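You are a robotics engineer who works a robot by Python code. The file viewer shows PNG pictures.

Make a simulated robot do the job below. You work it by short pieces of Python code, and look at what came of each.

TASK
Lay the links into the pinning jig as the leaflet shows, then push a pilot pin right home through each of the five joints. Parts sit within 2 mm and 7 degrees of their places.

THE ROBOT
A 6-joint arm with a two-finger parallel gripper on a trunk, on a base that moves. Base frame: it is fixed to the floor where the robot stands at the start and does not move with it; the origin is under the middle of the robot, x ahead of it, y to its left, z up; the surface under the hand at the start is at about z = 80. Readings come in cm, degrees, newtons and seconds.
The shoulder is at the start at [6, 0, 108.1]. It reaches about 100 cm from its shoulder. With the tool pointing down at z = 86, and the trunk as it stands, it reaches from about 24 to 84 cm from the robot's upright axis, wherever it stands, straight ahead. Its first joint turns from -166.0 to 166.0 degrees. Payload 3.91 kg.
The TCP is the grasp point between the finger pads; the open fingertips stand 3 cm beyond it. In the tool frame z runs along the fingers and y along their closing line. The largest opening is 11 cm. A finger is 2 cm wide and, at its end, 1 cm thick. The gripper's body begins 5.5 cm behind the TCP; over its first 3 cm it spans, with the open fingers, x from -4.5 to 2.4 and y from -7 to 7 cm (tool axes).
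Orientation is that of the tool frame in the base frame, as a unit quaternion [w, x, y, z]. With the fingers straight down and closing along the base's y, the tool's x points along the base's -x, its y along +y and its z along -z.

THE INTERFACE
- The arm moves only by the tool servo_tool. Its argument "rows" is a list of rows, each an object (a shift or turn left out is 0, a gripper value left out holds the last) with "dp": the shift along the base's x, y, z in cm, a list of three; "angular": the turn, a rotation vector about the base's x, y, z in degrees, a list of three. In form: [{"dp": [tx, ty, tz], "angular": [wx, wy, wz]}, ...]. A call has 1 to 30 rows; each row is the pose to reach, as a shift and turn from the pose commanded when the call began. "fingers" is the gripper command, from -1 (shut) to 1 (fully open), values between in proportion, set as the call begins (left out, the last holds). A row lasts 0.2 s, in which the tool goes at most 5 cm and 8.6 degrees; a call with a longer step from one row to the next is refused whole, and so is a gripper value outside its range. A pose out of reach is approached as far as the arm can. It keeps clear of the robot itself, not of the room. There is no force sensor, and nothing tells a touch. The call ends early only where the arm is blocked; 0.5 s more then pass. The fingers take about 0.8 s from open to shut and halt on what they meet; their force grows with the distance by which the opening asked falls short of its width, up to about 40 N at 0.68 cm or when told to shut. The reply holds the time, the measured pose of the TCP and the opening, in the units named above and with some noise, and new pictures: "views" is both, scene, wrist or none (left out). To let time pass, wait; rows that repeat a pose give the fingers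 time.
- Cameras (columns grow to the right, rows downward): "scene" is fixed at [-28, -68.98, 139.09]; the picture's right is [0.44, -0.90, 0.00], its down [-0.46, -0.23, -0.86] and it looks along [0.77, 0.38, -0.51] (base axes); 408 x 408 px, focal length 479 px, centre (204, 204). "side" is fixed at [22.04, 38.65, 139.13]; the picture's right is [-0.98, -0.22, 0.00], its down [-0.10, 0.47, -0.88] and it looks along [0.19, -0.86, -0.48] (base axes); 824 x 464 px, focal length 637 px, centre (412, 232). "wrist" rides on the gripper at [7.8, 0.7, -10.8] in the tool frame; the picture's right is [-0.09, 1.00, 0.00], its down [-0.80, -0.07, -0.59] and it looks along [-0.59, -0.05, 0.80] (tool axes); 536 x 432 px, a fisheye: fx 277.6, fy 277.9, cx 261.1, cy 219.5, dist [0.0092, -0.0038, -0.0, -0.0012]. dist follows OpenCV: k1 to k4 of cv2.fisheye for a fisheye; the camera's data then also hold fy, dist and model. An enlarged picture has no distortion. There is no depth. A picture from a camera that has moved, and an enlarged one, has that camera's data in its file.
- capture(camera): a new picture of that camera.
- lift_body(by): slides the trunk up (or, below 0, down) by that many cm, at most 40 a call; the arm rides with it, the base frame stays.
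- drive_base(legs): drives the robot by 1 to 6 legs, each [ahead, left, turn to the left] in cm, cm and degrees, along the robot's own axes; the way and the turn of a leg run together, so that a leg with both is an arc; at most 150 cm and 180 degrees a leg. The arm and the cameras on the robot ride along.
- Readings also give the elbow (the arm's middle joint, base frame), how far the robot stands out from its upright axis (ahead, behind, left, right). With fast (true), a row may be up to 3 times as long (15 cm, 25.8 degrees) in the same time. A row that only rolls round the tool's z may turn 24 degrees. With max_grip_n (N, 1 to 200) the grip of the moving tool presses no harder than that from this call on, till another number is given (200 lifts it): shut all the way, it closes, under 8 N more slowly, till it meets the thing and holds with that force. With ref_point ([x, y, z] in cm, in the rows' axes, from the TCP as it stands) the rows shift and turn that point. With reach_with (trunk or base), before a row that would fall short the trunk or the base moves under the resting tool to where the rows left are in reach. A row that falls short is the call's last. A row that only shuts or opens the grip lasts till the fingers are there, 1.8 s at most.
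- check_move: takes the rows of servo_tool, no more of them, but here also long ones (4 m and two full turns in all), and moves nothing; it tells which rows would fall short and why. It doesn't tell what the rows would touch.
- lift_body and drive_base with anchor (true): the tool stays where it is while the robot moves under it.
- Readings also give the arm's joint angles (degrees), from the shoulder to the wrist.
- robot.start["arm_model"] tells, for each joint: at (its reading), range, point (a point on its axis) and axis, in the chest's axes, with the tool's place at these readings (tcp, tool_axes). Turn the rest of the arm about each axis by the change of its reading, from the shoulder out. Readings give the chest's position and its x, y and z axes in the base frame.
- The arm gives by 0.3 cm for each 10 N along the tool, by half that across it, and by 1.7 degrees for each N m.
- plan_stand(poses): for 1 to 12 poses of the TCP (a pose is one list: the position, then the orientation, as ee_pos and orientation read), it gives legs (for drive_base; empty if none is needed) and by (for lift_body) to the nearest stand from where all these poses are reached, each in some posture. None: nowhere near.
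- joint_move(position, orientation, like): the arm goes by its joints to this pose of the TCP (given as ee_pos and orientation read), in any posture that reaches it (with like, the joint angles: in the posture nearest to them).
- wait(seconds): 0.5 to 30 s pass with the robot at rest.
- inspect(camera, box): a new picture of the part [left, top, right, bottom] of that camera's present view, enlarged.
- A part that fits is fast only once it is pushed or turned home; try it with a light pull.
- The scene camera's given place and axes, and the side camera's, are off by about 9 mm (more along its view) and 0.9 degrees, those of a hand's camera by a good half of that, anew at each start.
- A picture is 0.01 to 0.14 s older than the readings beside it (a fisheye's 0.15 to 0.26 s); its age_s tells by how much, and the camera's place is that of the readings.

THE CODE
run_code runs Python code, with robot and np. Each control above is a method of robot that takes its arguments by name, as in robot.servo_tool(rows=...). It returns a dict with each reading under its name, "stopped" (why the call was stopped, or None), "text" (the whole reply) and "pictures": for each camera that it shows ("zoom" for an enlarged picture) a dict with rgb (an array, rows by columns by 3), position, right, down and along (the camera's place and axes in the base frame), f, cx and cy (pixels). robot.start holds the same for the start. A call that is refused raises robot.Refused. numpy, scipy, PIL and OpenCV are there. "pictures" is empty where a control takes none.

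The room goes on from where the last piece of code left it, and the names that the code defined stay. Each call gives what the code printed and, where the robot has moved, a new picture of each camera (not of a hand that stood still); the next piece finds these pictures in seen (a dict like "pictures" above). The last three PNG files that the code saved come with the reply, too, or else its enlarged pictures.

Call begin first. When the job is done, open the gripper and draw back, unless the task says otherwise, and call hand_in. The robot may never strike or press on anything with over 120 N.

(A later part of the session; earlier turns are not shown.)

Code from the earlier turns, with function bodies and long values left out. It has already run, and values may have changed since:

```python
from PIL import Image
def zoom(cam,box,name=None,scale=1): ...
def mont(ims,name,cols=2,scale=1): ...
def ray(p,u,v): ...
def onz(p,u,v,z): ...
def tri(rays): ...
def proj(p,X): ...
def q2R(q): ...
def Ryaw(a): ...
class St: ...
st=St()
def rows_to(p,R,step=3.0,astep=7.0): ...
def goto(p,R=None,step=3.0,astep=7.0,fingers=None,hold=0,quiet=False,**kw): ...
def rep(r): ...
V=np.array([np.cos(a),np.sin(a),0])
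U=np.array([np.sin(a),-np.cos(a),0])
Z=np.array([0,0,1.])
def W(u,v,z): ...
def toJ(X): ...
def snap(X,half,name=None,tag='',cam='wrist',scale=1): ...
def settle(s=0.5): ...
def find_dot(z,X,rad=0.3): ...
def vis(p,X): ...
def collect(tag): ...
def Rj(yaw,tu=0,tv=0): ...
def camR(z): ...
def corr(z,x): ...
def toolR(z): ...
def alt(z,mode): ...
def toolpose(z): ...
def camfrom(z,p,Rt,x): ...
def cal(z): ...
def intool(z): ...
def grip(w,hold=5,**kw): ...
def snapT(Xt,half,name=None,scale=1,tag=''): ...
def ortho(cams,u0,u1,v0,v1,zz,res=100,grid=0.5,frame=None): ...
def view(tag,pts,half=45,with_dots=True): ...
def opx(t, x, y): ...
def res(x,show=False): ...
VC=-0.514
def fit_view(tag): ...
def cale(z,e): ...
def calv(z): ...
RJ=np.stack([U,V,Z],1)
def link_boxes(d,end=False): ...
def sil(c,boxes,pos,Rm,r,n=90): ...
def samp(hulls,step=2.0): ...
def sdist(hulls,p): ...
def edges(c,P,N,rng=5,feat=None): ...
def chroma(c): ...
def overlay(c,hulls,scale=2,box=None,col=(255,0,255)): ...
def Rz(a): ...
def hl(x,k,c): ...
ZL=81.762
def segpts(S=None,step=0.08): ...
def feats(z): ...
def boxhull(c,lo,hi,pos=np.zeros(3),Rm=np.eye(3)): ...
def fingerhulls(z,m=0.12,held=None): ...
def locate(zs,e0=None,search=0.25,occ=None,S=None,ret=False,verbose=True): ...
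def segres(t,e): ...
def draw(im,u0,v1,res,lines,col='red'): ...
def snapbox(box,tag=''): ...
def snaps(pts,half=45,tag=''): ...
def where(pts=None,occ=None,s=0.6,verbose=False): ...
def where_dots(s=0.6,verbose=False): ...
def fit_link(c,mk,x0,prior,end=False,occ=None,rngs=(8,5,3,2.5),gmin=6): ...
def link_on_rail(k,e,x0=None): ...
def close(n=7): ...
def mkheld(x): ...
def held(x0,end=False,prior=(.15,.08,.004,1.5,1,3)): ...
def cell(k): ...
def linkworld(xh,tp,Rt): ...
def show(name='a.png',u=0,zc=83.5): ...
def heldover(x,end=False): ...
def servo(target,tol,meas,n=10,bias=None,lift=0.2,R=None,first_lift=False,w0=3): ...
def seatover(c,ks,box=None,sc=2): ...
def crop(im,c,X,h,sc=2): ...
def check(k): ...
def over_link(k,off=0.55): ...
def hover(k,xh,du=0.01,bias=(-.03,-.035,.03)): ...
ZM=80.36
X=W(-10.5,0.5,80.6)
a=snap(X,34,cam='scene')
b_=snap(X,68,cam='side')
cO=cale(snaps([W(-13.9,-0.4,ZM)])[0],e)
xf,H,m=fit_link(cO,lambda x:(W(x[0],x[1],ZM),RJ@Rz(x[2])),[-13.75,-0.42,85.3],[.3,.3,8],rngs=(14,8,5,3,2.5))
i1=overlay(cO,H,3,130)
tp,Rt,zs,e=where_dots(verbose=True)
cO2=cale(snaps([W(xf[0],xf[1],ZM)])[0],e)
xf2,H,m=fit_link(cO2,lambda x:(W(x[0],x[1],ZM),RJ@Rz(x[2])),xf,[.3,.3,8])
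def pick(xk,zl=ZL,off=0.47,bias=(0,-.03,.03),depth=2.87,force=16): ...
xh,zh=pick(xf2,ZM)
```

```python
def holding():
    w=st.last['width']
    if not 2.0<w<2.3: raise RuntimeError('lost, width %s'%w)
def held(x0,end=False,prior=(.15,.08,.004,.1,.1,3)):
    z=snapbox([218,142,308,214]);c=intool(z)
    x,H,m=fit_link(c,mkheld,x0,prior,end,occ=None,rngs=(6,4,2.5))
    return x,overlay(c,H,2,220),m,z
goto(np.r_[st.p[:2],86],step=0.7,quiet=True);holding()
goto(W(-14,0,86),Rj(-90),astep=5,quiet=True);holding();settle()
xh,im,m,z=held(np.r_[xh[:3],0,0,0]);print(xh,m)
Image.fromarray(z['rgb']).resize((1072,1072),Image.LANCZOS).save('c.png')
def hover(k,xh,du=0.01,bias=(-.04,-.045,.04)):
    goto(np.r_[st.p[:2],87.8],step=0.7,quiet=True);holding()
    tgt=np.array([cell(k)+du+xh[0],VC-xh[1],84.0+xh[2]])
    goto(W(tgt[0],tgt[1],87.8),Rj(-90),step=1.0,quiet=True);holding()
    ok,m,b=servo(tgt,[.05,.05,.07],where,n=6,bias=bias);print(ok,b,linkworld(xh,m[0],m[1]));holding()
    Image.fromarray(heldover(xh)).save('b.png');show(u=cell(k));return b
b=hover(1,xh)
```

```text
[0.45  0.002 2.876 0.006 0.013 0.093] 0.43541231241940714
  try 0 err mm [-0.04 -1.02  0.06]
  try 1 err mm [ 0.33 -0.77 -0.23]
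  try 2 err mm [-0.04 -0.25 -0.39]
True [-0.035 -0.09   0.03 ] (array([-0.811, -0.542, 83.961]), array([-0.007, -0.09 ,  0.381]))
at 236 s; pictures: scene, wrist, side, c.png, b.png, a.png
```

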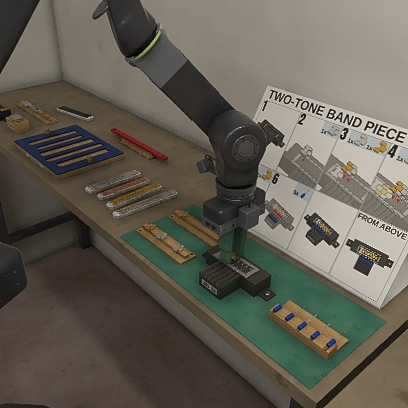

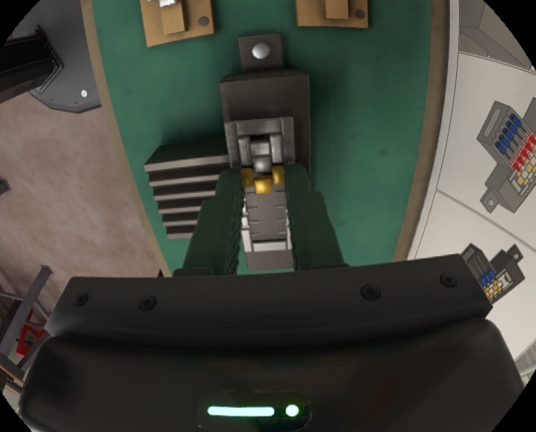

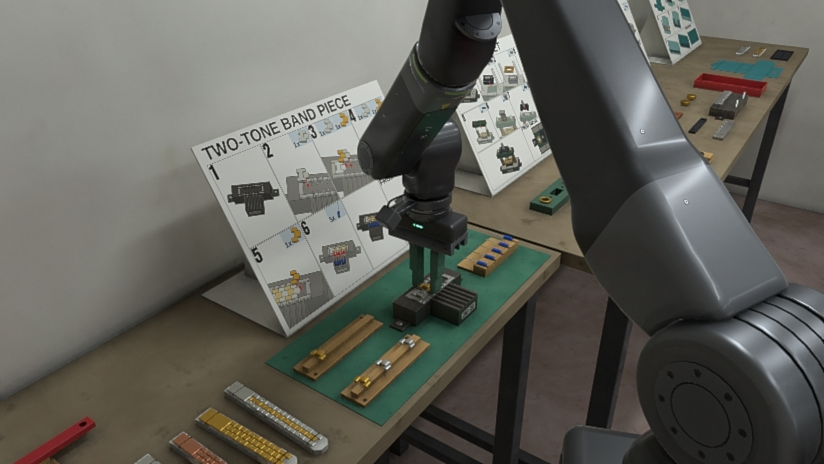

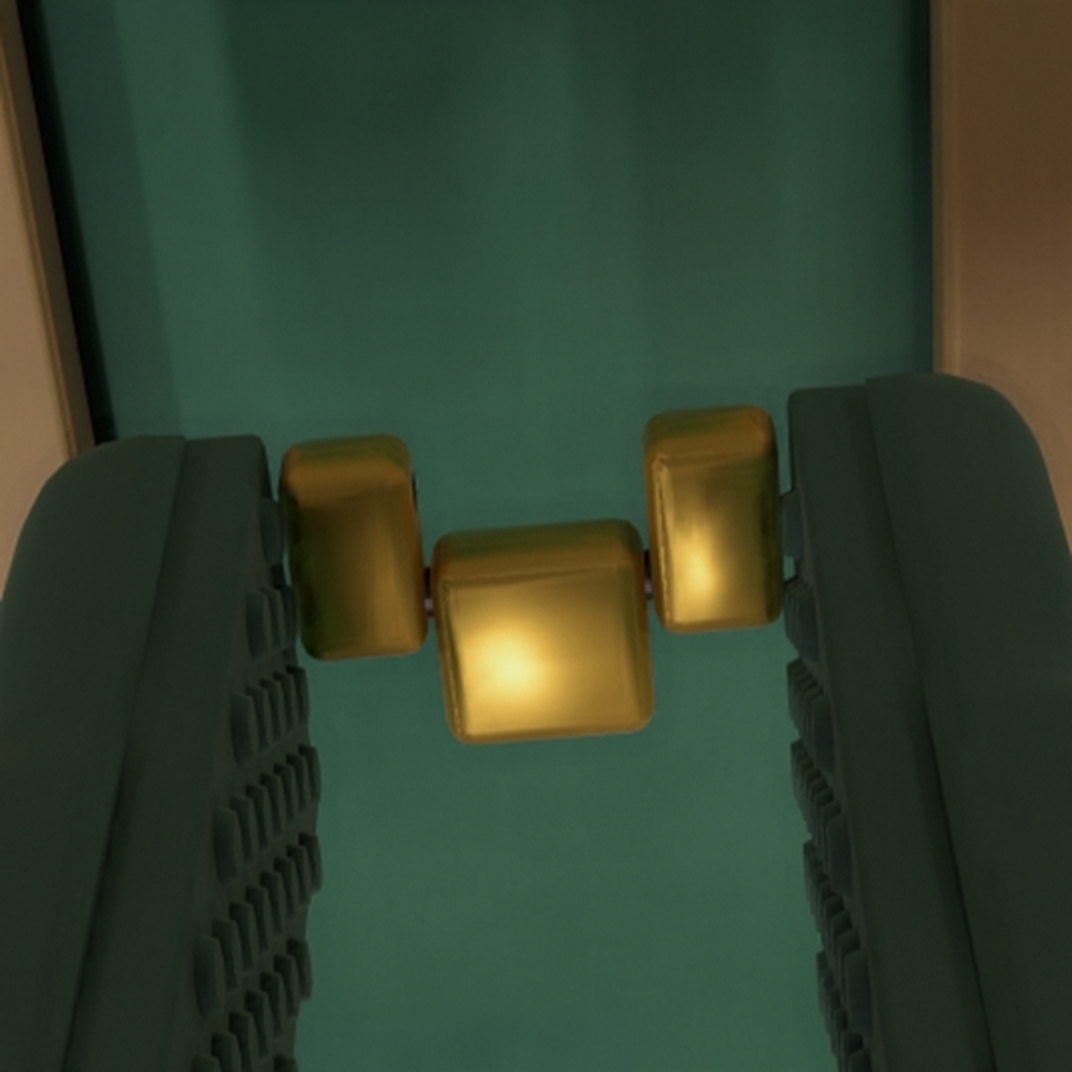

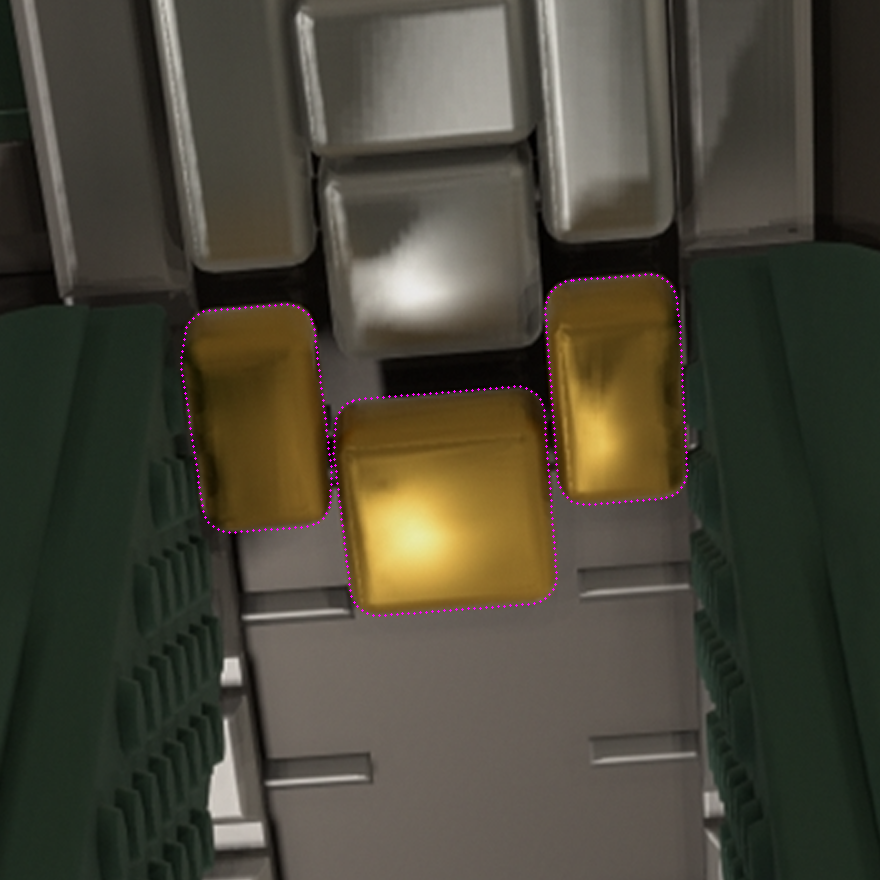

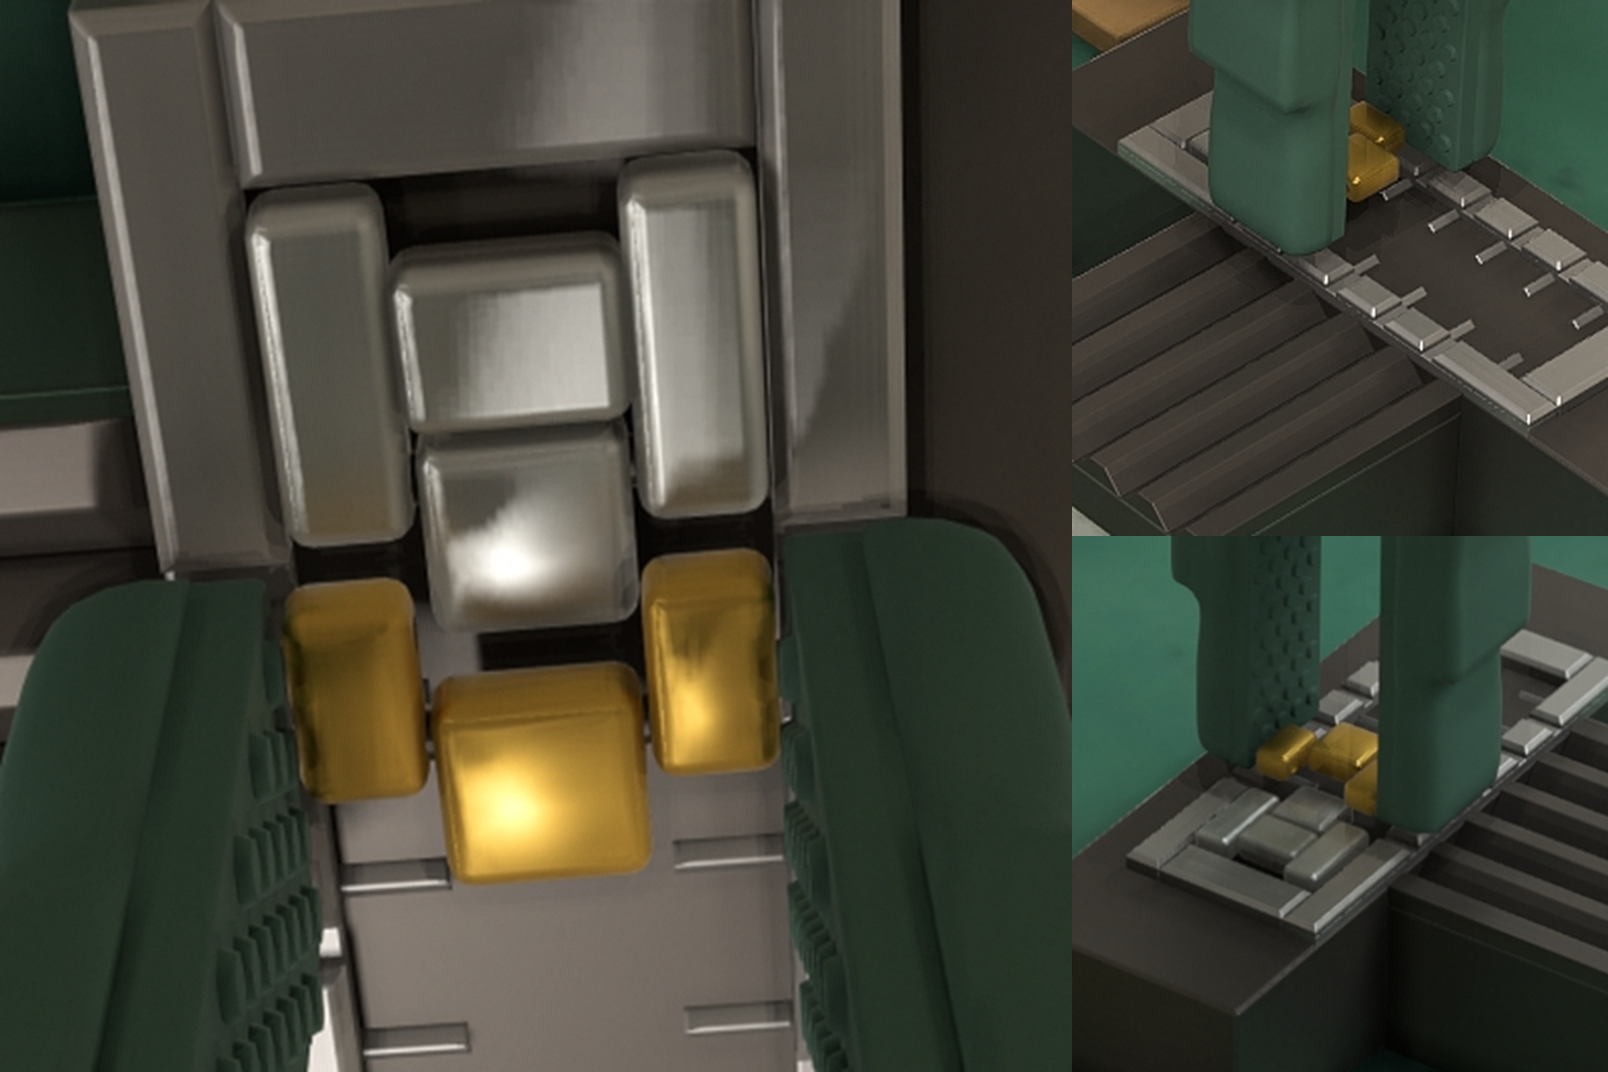

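```python
def lay(k,xh,b,du=0.01,n=8):
    tgt=np.array([cell(k)+du+xh[0],VC-xh[1],86.49])
    ok,m,b=servo(tgt,[.035,.04,.05],where,n=n,bias=b,w0=4,lift=0.17);print(ok,b,linkworld(xh,m[0],m[1]));holding()
    i0=heldover(xh)
    if not ok:
        Image.fromarray(i0).save('b.png');show(u=cell(k));return False,b
    print(grip(3.0,hold=6));settle()
    show('b.png',u=cell(k))
    i1,_=check(k)
    goto(st.p+[0,0,1.6],step=0.5,quiet=True)
    goto(W(cell(k)+6.5,VC,88),quiet=True)
    i2,_=check(k)
    mont([i1,i2],'a.png',2);return True,b
ok,b=lay(1,xh,[-.035,-.1,.03])
```

```text
try 0 err mm [ 0.6  -0.7   0.05]
  try 1 err mm [ 0.14 -0.09 -0.02]
True [-0.021 -0.116  0.031] (array([-0.788, -0.526, 83.61 ]), array([-0.016, -0.19 ,  0.402]))
2.96
  locate n 684 med 0.25 e(uvz) [-0.018  0.057 -0.021] yaw 0.11
  locate n 922 med 0.25 e(uvz) [-0.016 -0.001  0.045] yaw 0.04
at 244 s; pictures: scene, wrist, side, b.png, a.png
```

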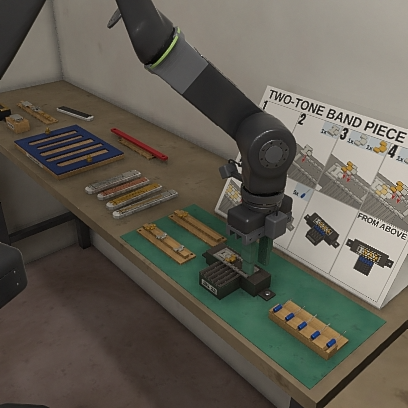

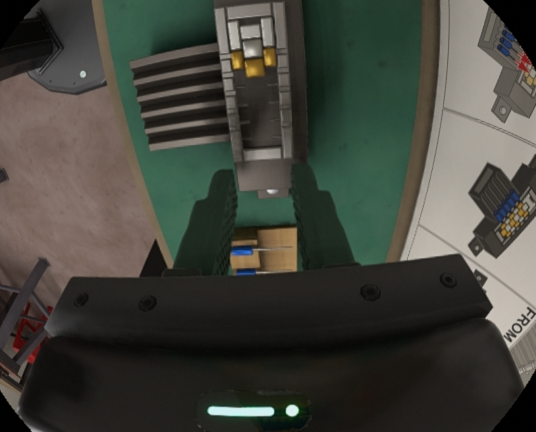

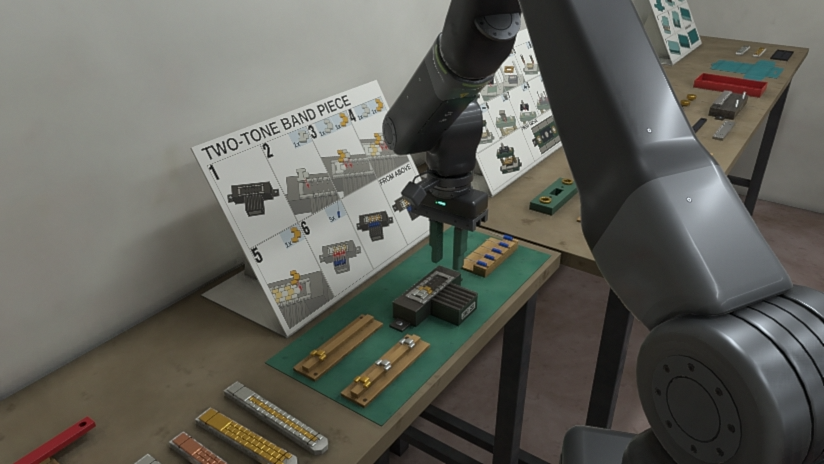

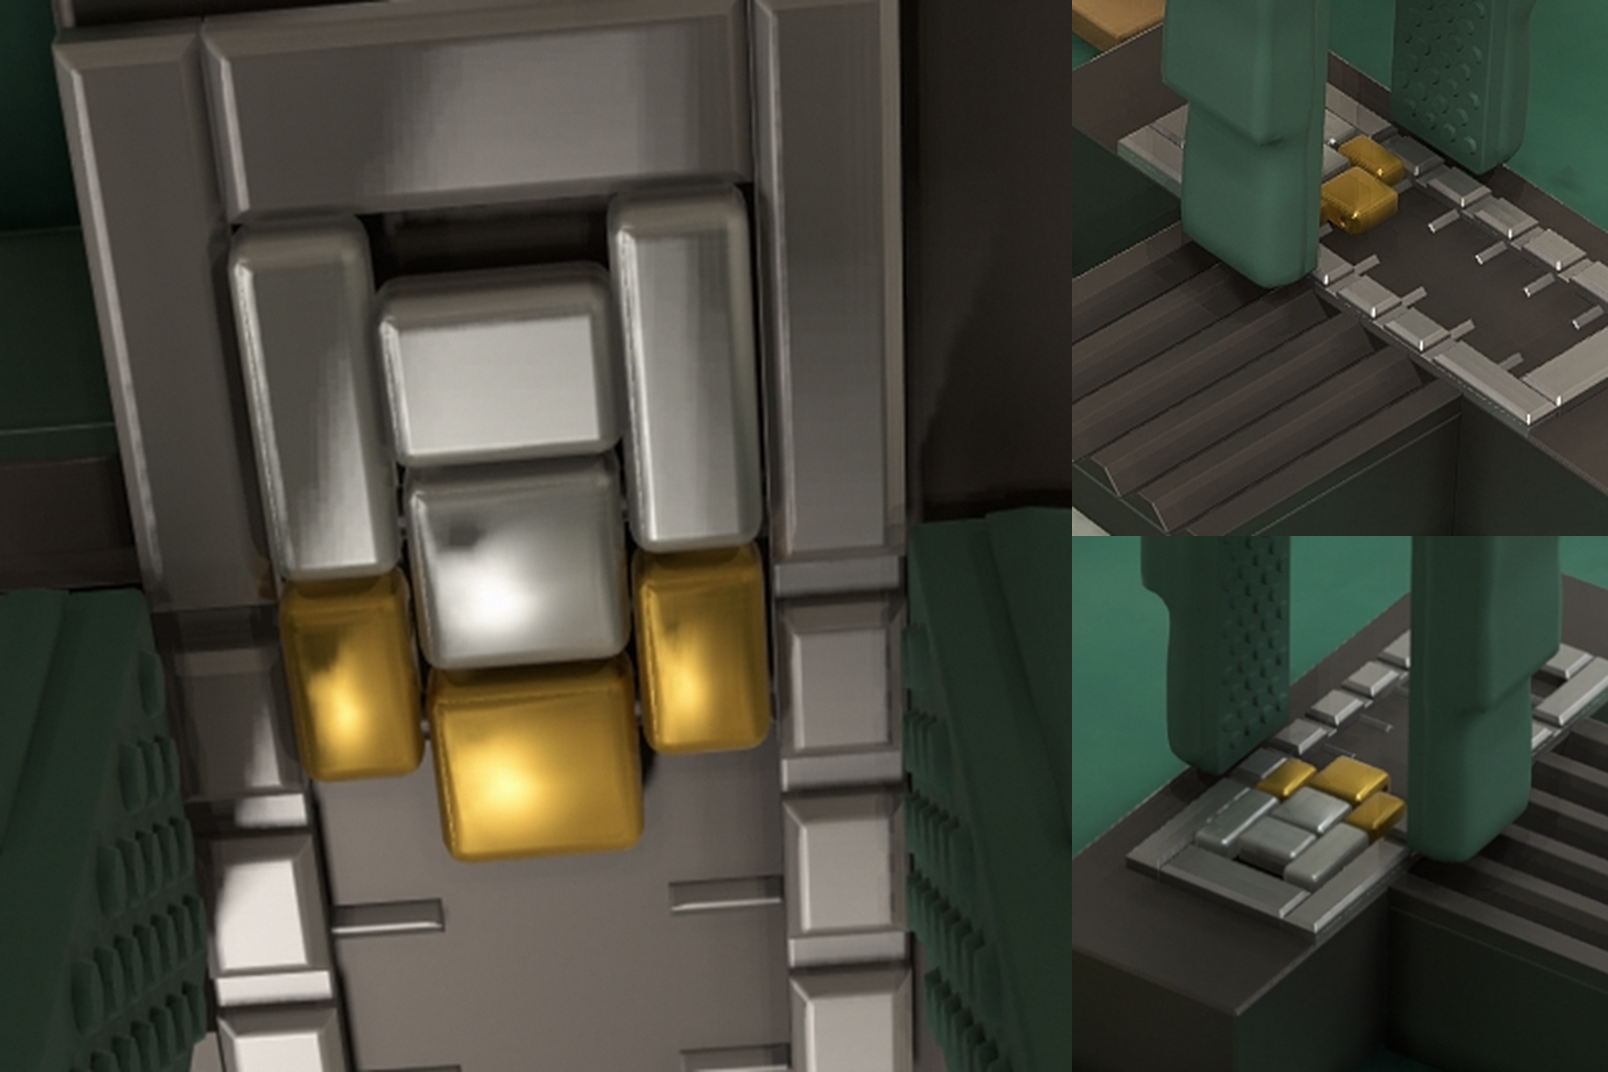

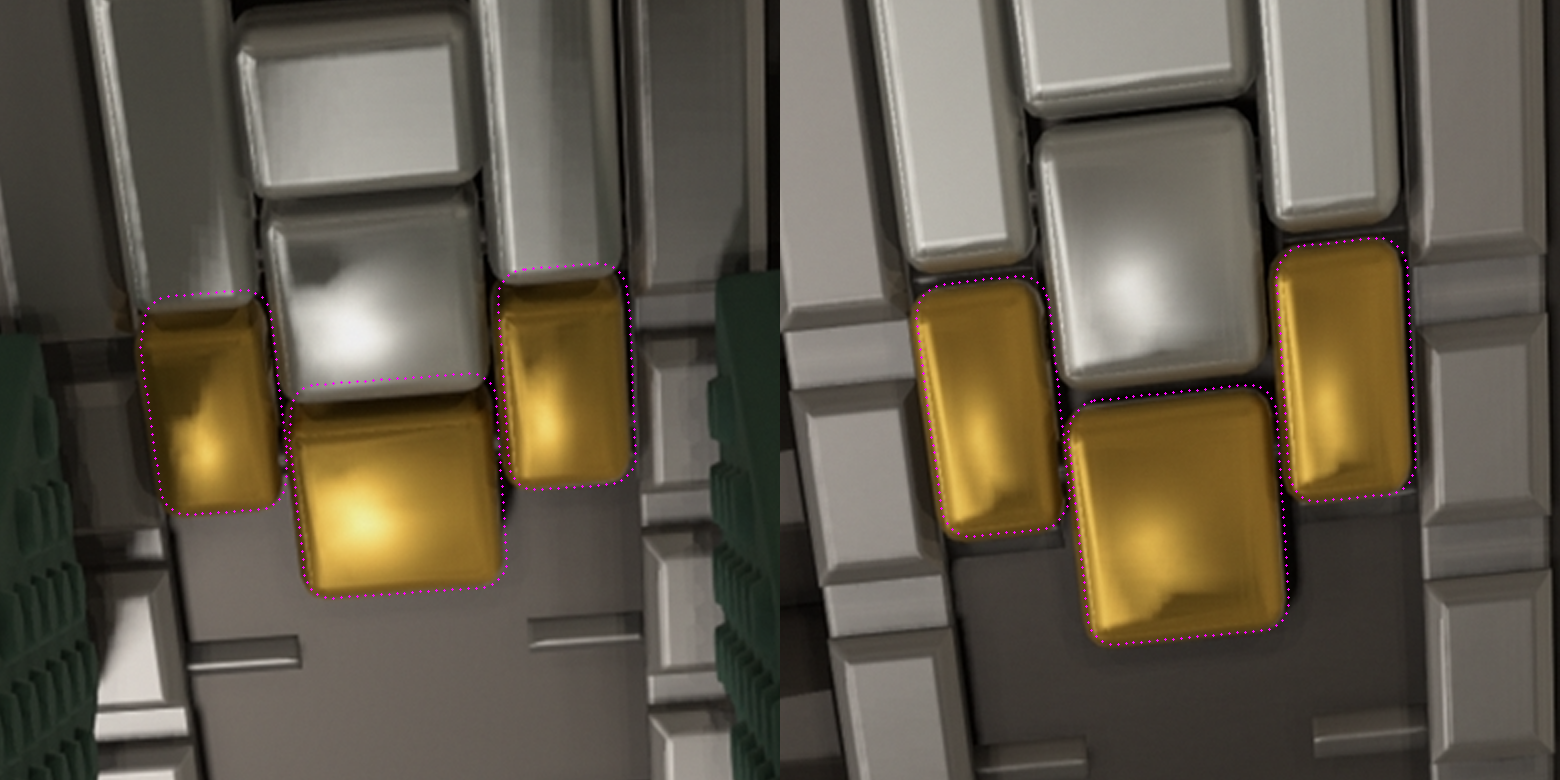

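```python
xk=over_link('sB1',0.47)
im=Image.open('b.png');im.save('c.png')
```

```text
dots 1 res 0.92 [ 0.031 -0.047 -0.012]
sB1 [-11.232  -4.471  -1.078] 0.4449325691809155 was [-11.23   -4.5    -0.969]
at 249 s; pictures: scene, wrist, side, b.png, c.png
```

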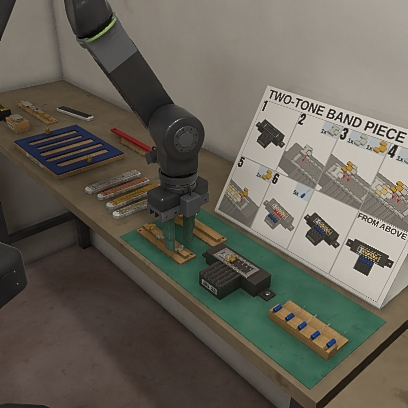

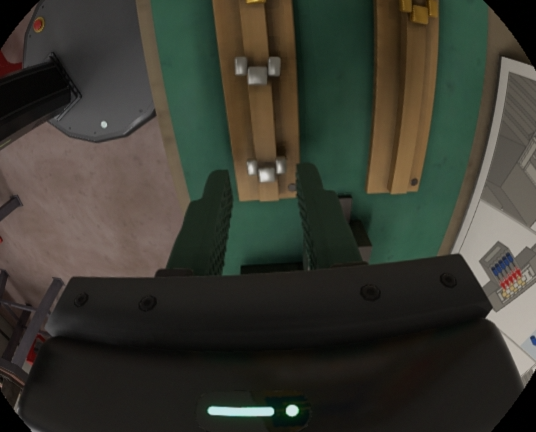

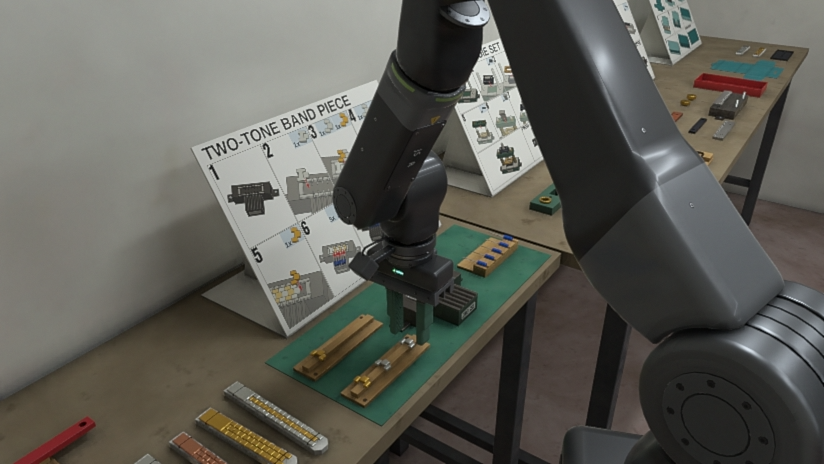

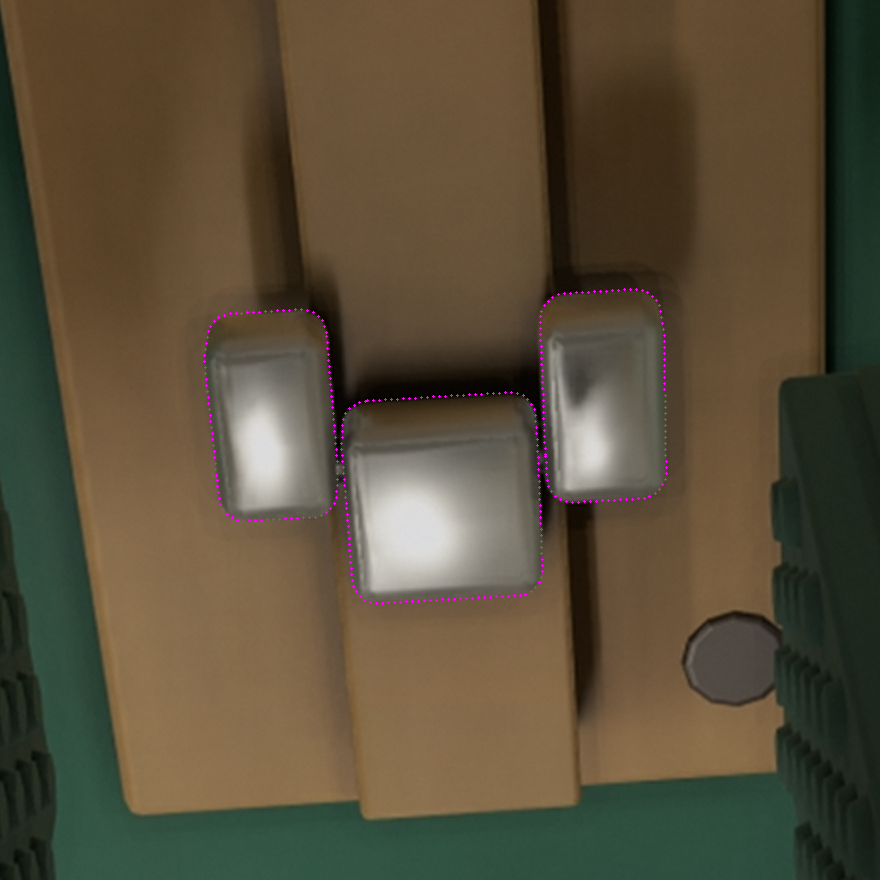

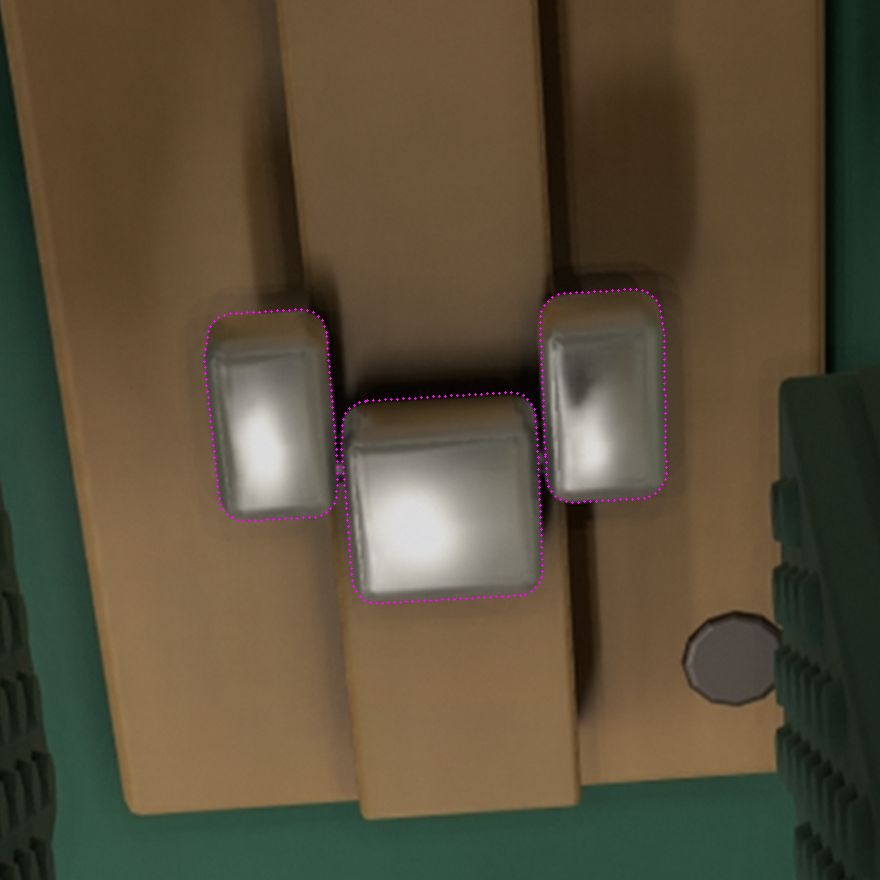

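```python
def pick(xk,zl=ZL,off=0.47,bias=(0,-.1,.03),depth=2.88,force=16):
    a=np.radians(xk[2])
    R=Rj(-90+xk[2]);t=[xk[0]+off*np.cos(a),xk[1]+off*np.sin(a),zl+depth]
    goto(W(t[0],t[1],t[2]+0.7),R,step=0.5,quiet=True)
    ok,m,b=servo(t,[.06,.06,.03],lambda:where_dots(verbose=True),bias=bias,n=12,w0=2)
    if not ok: raise RuntimeError('no landing')
    tp=m[0]
    print('width',close(force))
    x0=[(tp[0]-xk[0])*np.cos(a)+(tp[1]-xk[1])*np.sin(a),0,tp[2]-zl,0,0,0]
    xh,im1,m,z1=held(x0);print(np.round(x0,3),xh,m)
    goto(st.p+[0,0,0.3],step=0.1,quiet=True);settle(3);holding()
    goto(st.p+[0,0,0.7],step=0.35,quiet=True);settle(2);holding()
    xh2,im2,m,z2=held(xh);print(xh2,m,st.last['width'])
    mont([im1,im2],'c.png',2,0.7)
    if np.abs(xh2-xh)[:3].max()>0.02: raise RuntimeError('creep')
    return xh2,z2
grip(3.9)
xh,zh=pick(xk)
b=hover(2,xh,du=0,bias=(-.025,-.11,.03))
```

```text
dots 2 res 1.29 [ 0.084 -0.027  0.077]
  try 0 err mm [-1.01 -0.27  1.01]
  dots 2 res 0.84 [ 0.026 -0.044  0.023]
  try 1 err mm [0.28 0.46 0.42]
  dots 2 res 1.36 [ 0.1   -0.027 -0.014]
  try 2 err mm [ 0.03 -0.45  0.38]
  dots 2 res 1.32 [-0.037 -0.101 -0.035]
  try 3 err mm [0.18 0.02 0.38]
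  dots 2 res 1.13 [ 0.045  0.07  -0.036]
  try 4 err mm [ 0.15 -0.45  0.77]
  dots 2 res 0.7 [-0.004 -0.048  0.035]
  try 5 err mm [0.03 0.28 0.67]
  dots 2 res 1.47 [-0.008 -0.099  0.062]
  try 6 err mm [ 0.1  -0.51 -0.12]
width 2.17
[0.481 0.    2.868 0.    0.    0.   ] [ 0.519  0.001  2.868  0.01  -0.    -1.219] 0.4535763577419011
[ 0.516  0.004  2.869  0.034  0.011 -0.936] 0.47475485496315495 2.17
  try 0 err mm [-0.2  -0.97  0.29]
  try 1 err mm [ 0.13 -0.84  0.03]
  try 2 err mm [-0.14 -0.33  0.21]
True [-0.03  -0.157  0.042] (array([ 0.179, -0.549, 84.018]), array([ 0.059, -0.284, -0.661]))
at 282 s; pictures: scene, wrist, side, c.png, b.png, a.png
```

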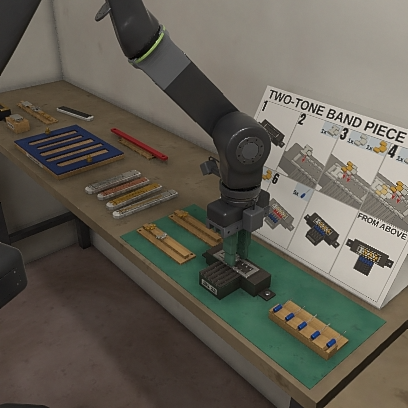

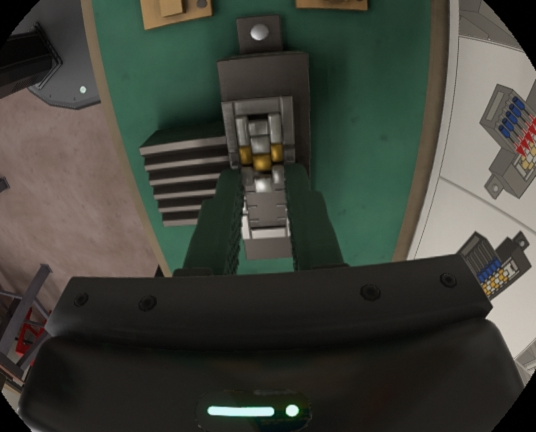

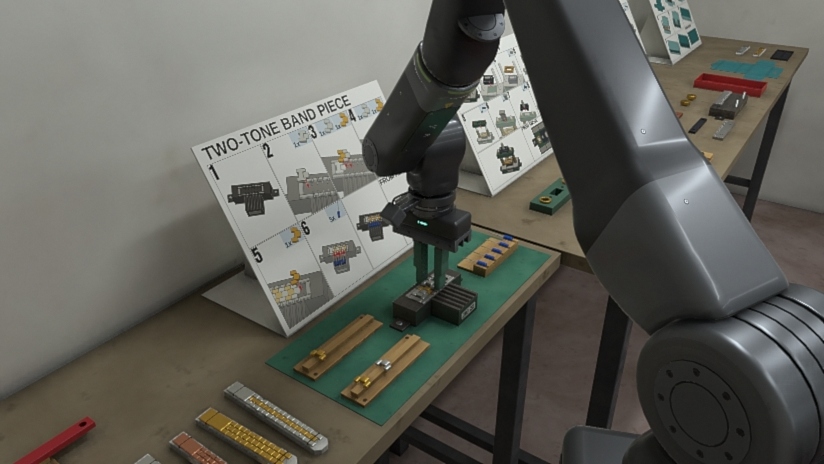

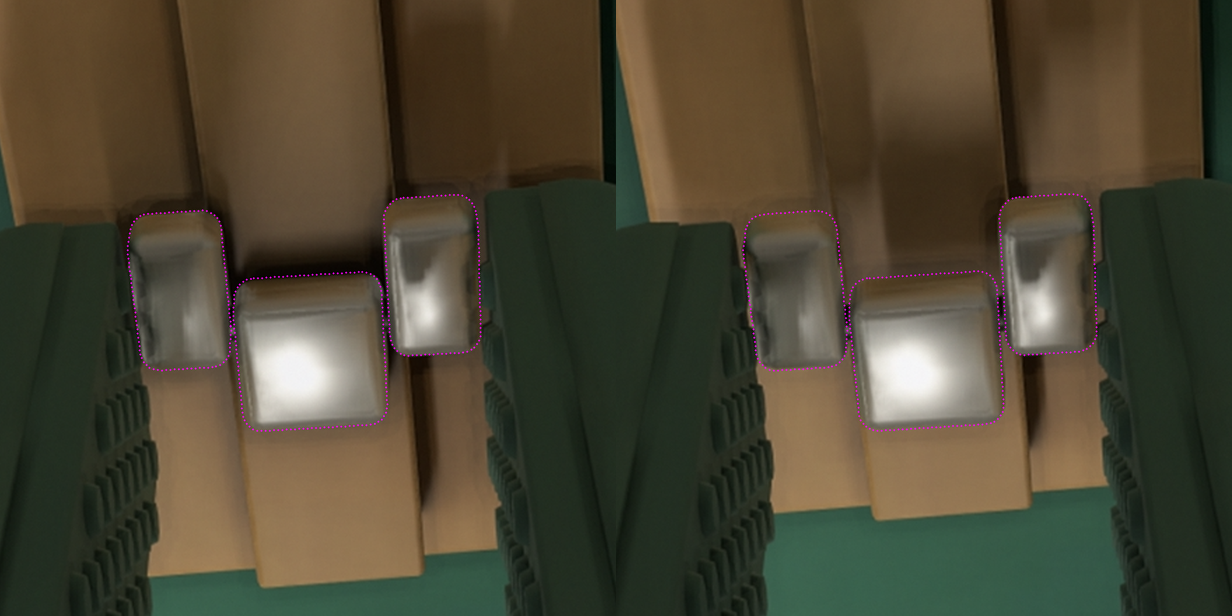

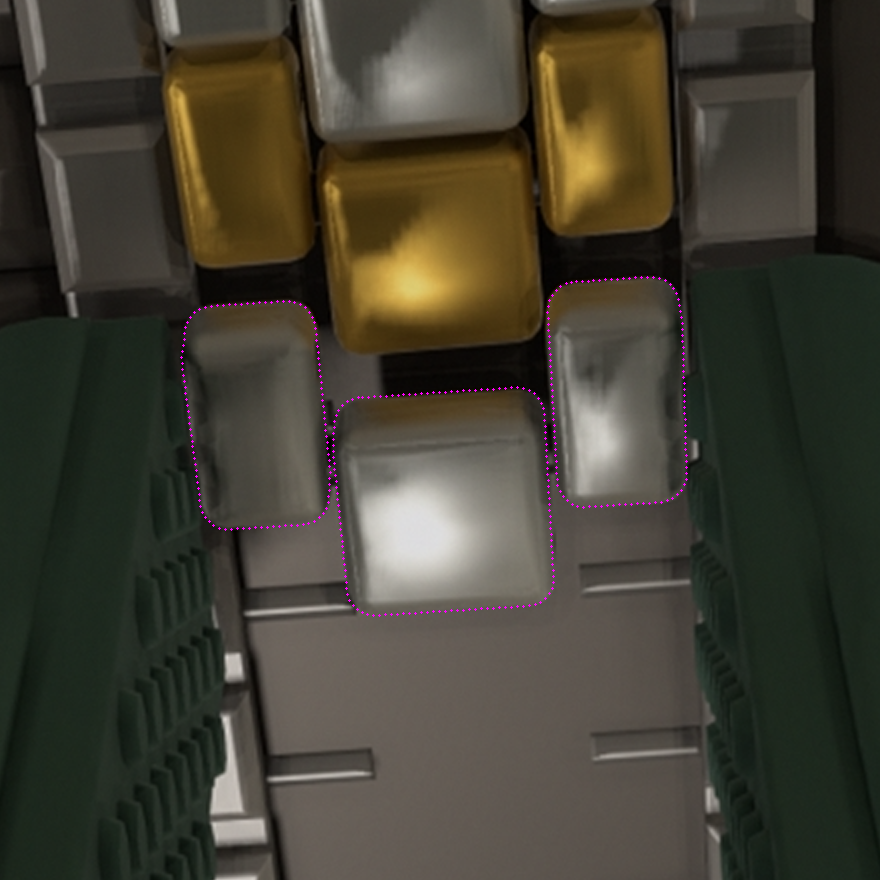

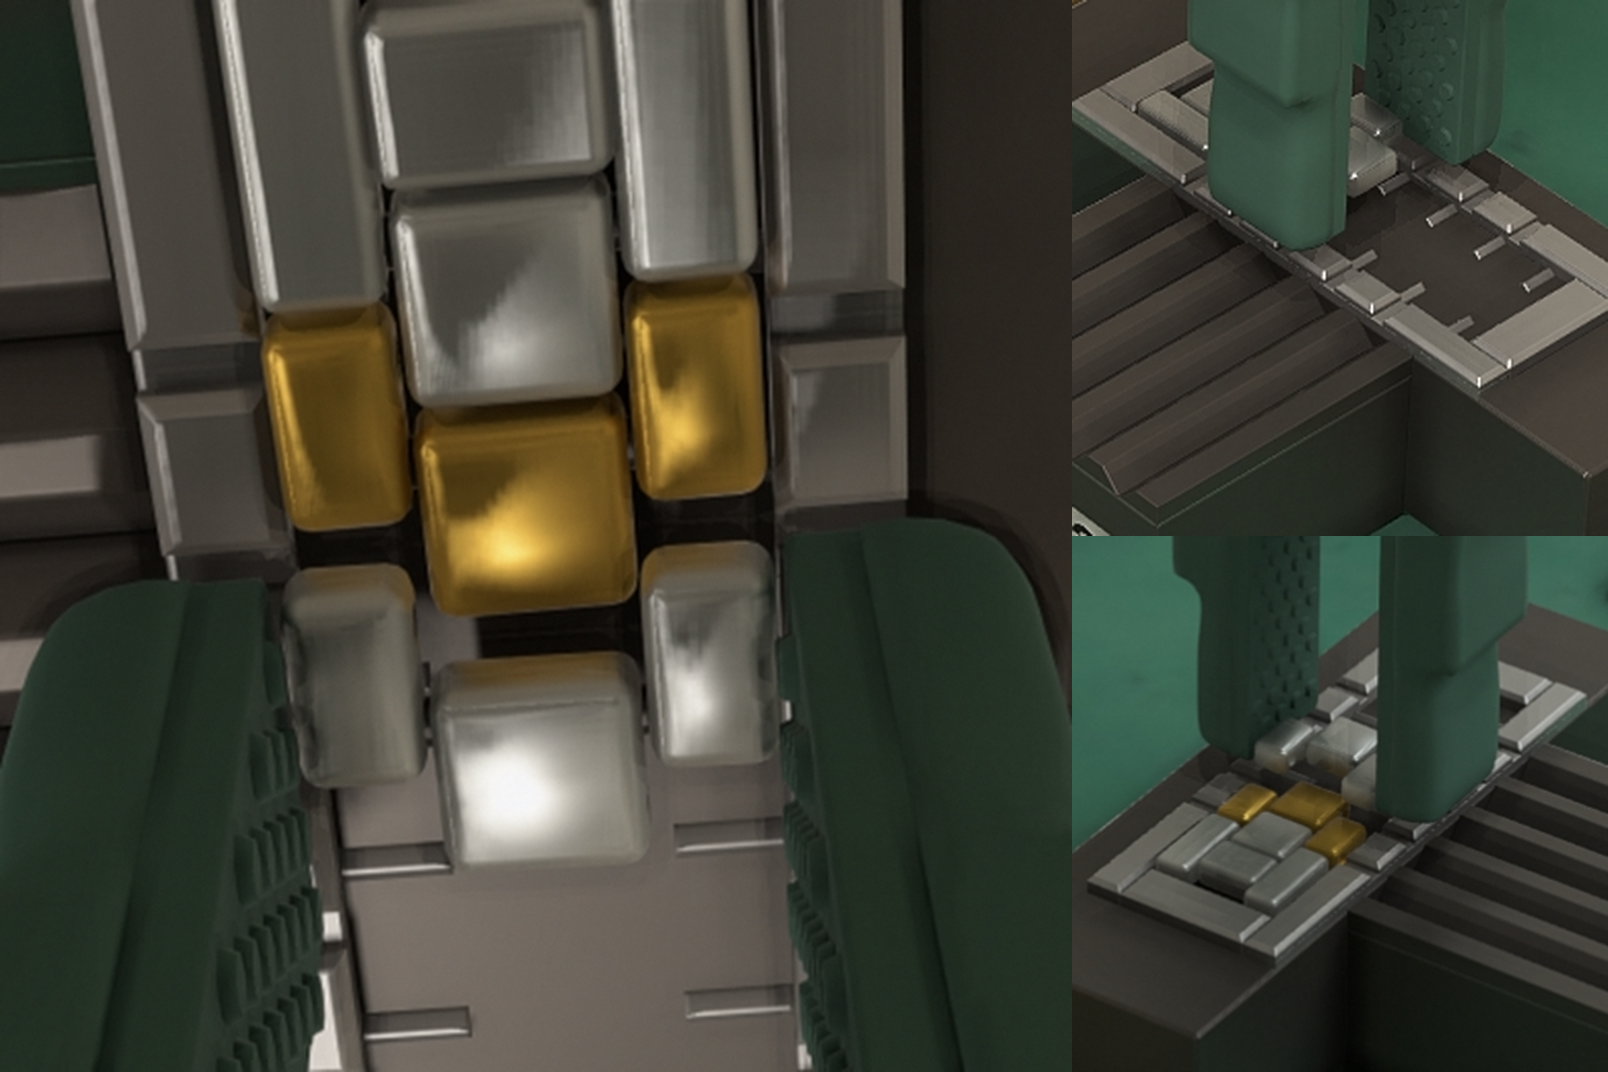

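```python
goto(st.p,Rj(-90+0.6),quiet=True)
ok,b=lay(2,xh,[-.03,-.18,.045],du=0)
```

```text
try 0 err mm [-0.4   0.17  0.26]
  try 1 err mm [-0.71  0.64  0.29]
  try 2 err mm [0.37 0.12 0.63]
  try 3 err mm [0.09 0.57 0.13]
  try 4 err mm [0.55 0.4  0.12]
  try 5 err mm [0.24 0.84 0.39]
  try 6 err mm [0.67 0.55 0.11]
  try 7 err mm [ 0.37 -0.05  0.17]
False [-0.026 -0.14   0.073] (array([ 0.229, -0.526, 83.636]), array([ 0.056, -0.261, -0.123]))
at 295 s; pictures: scene, wrist, side, b.png, a.png
```

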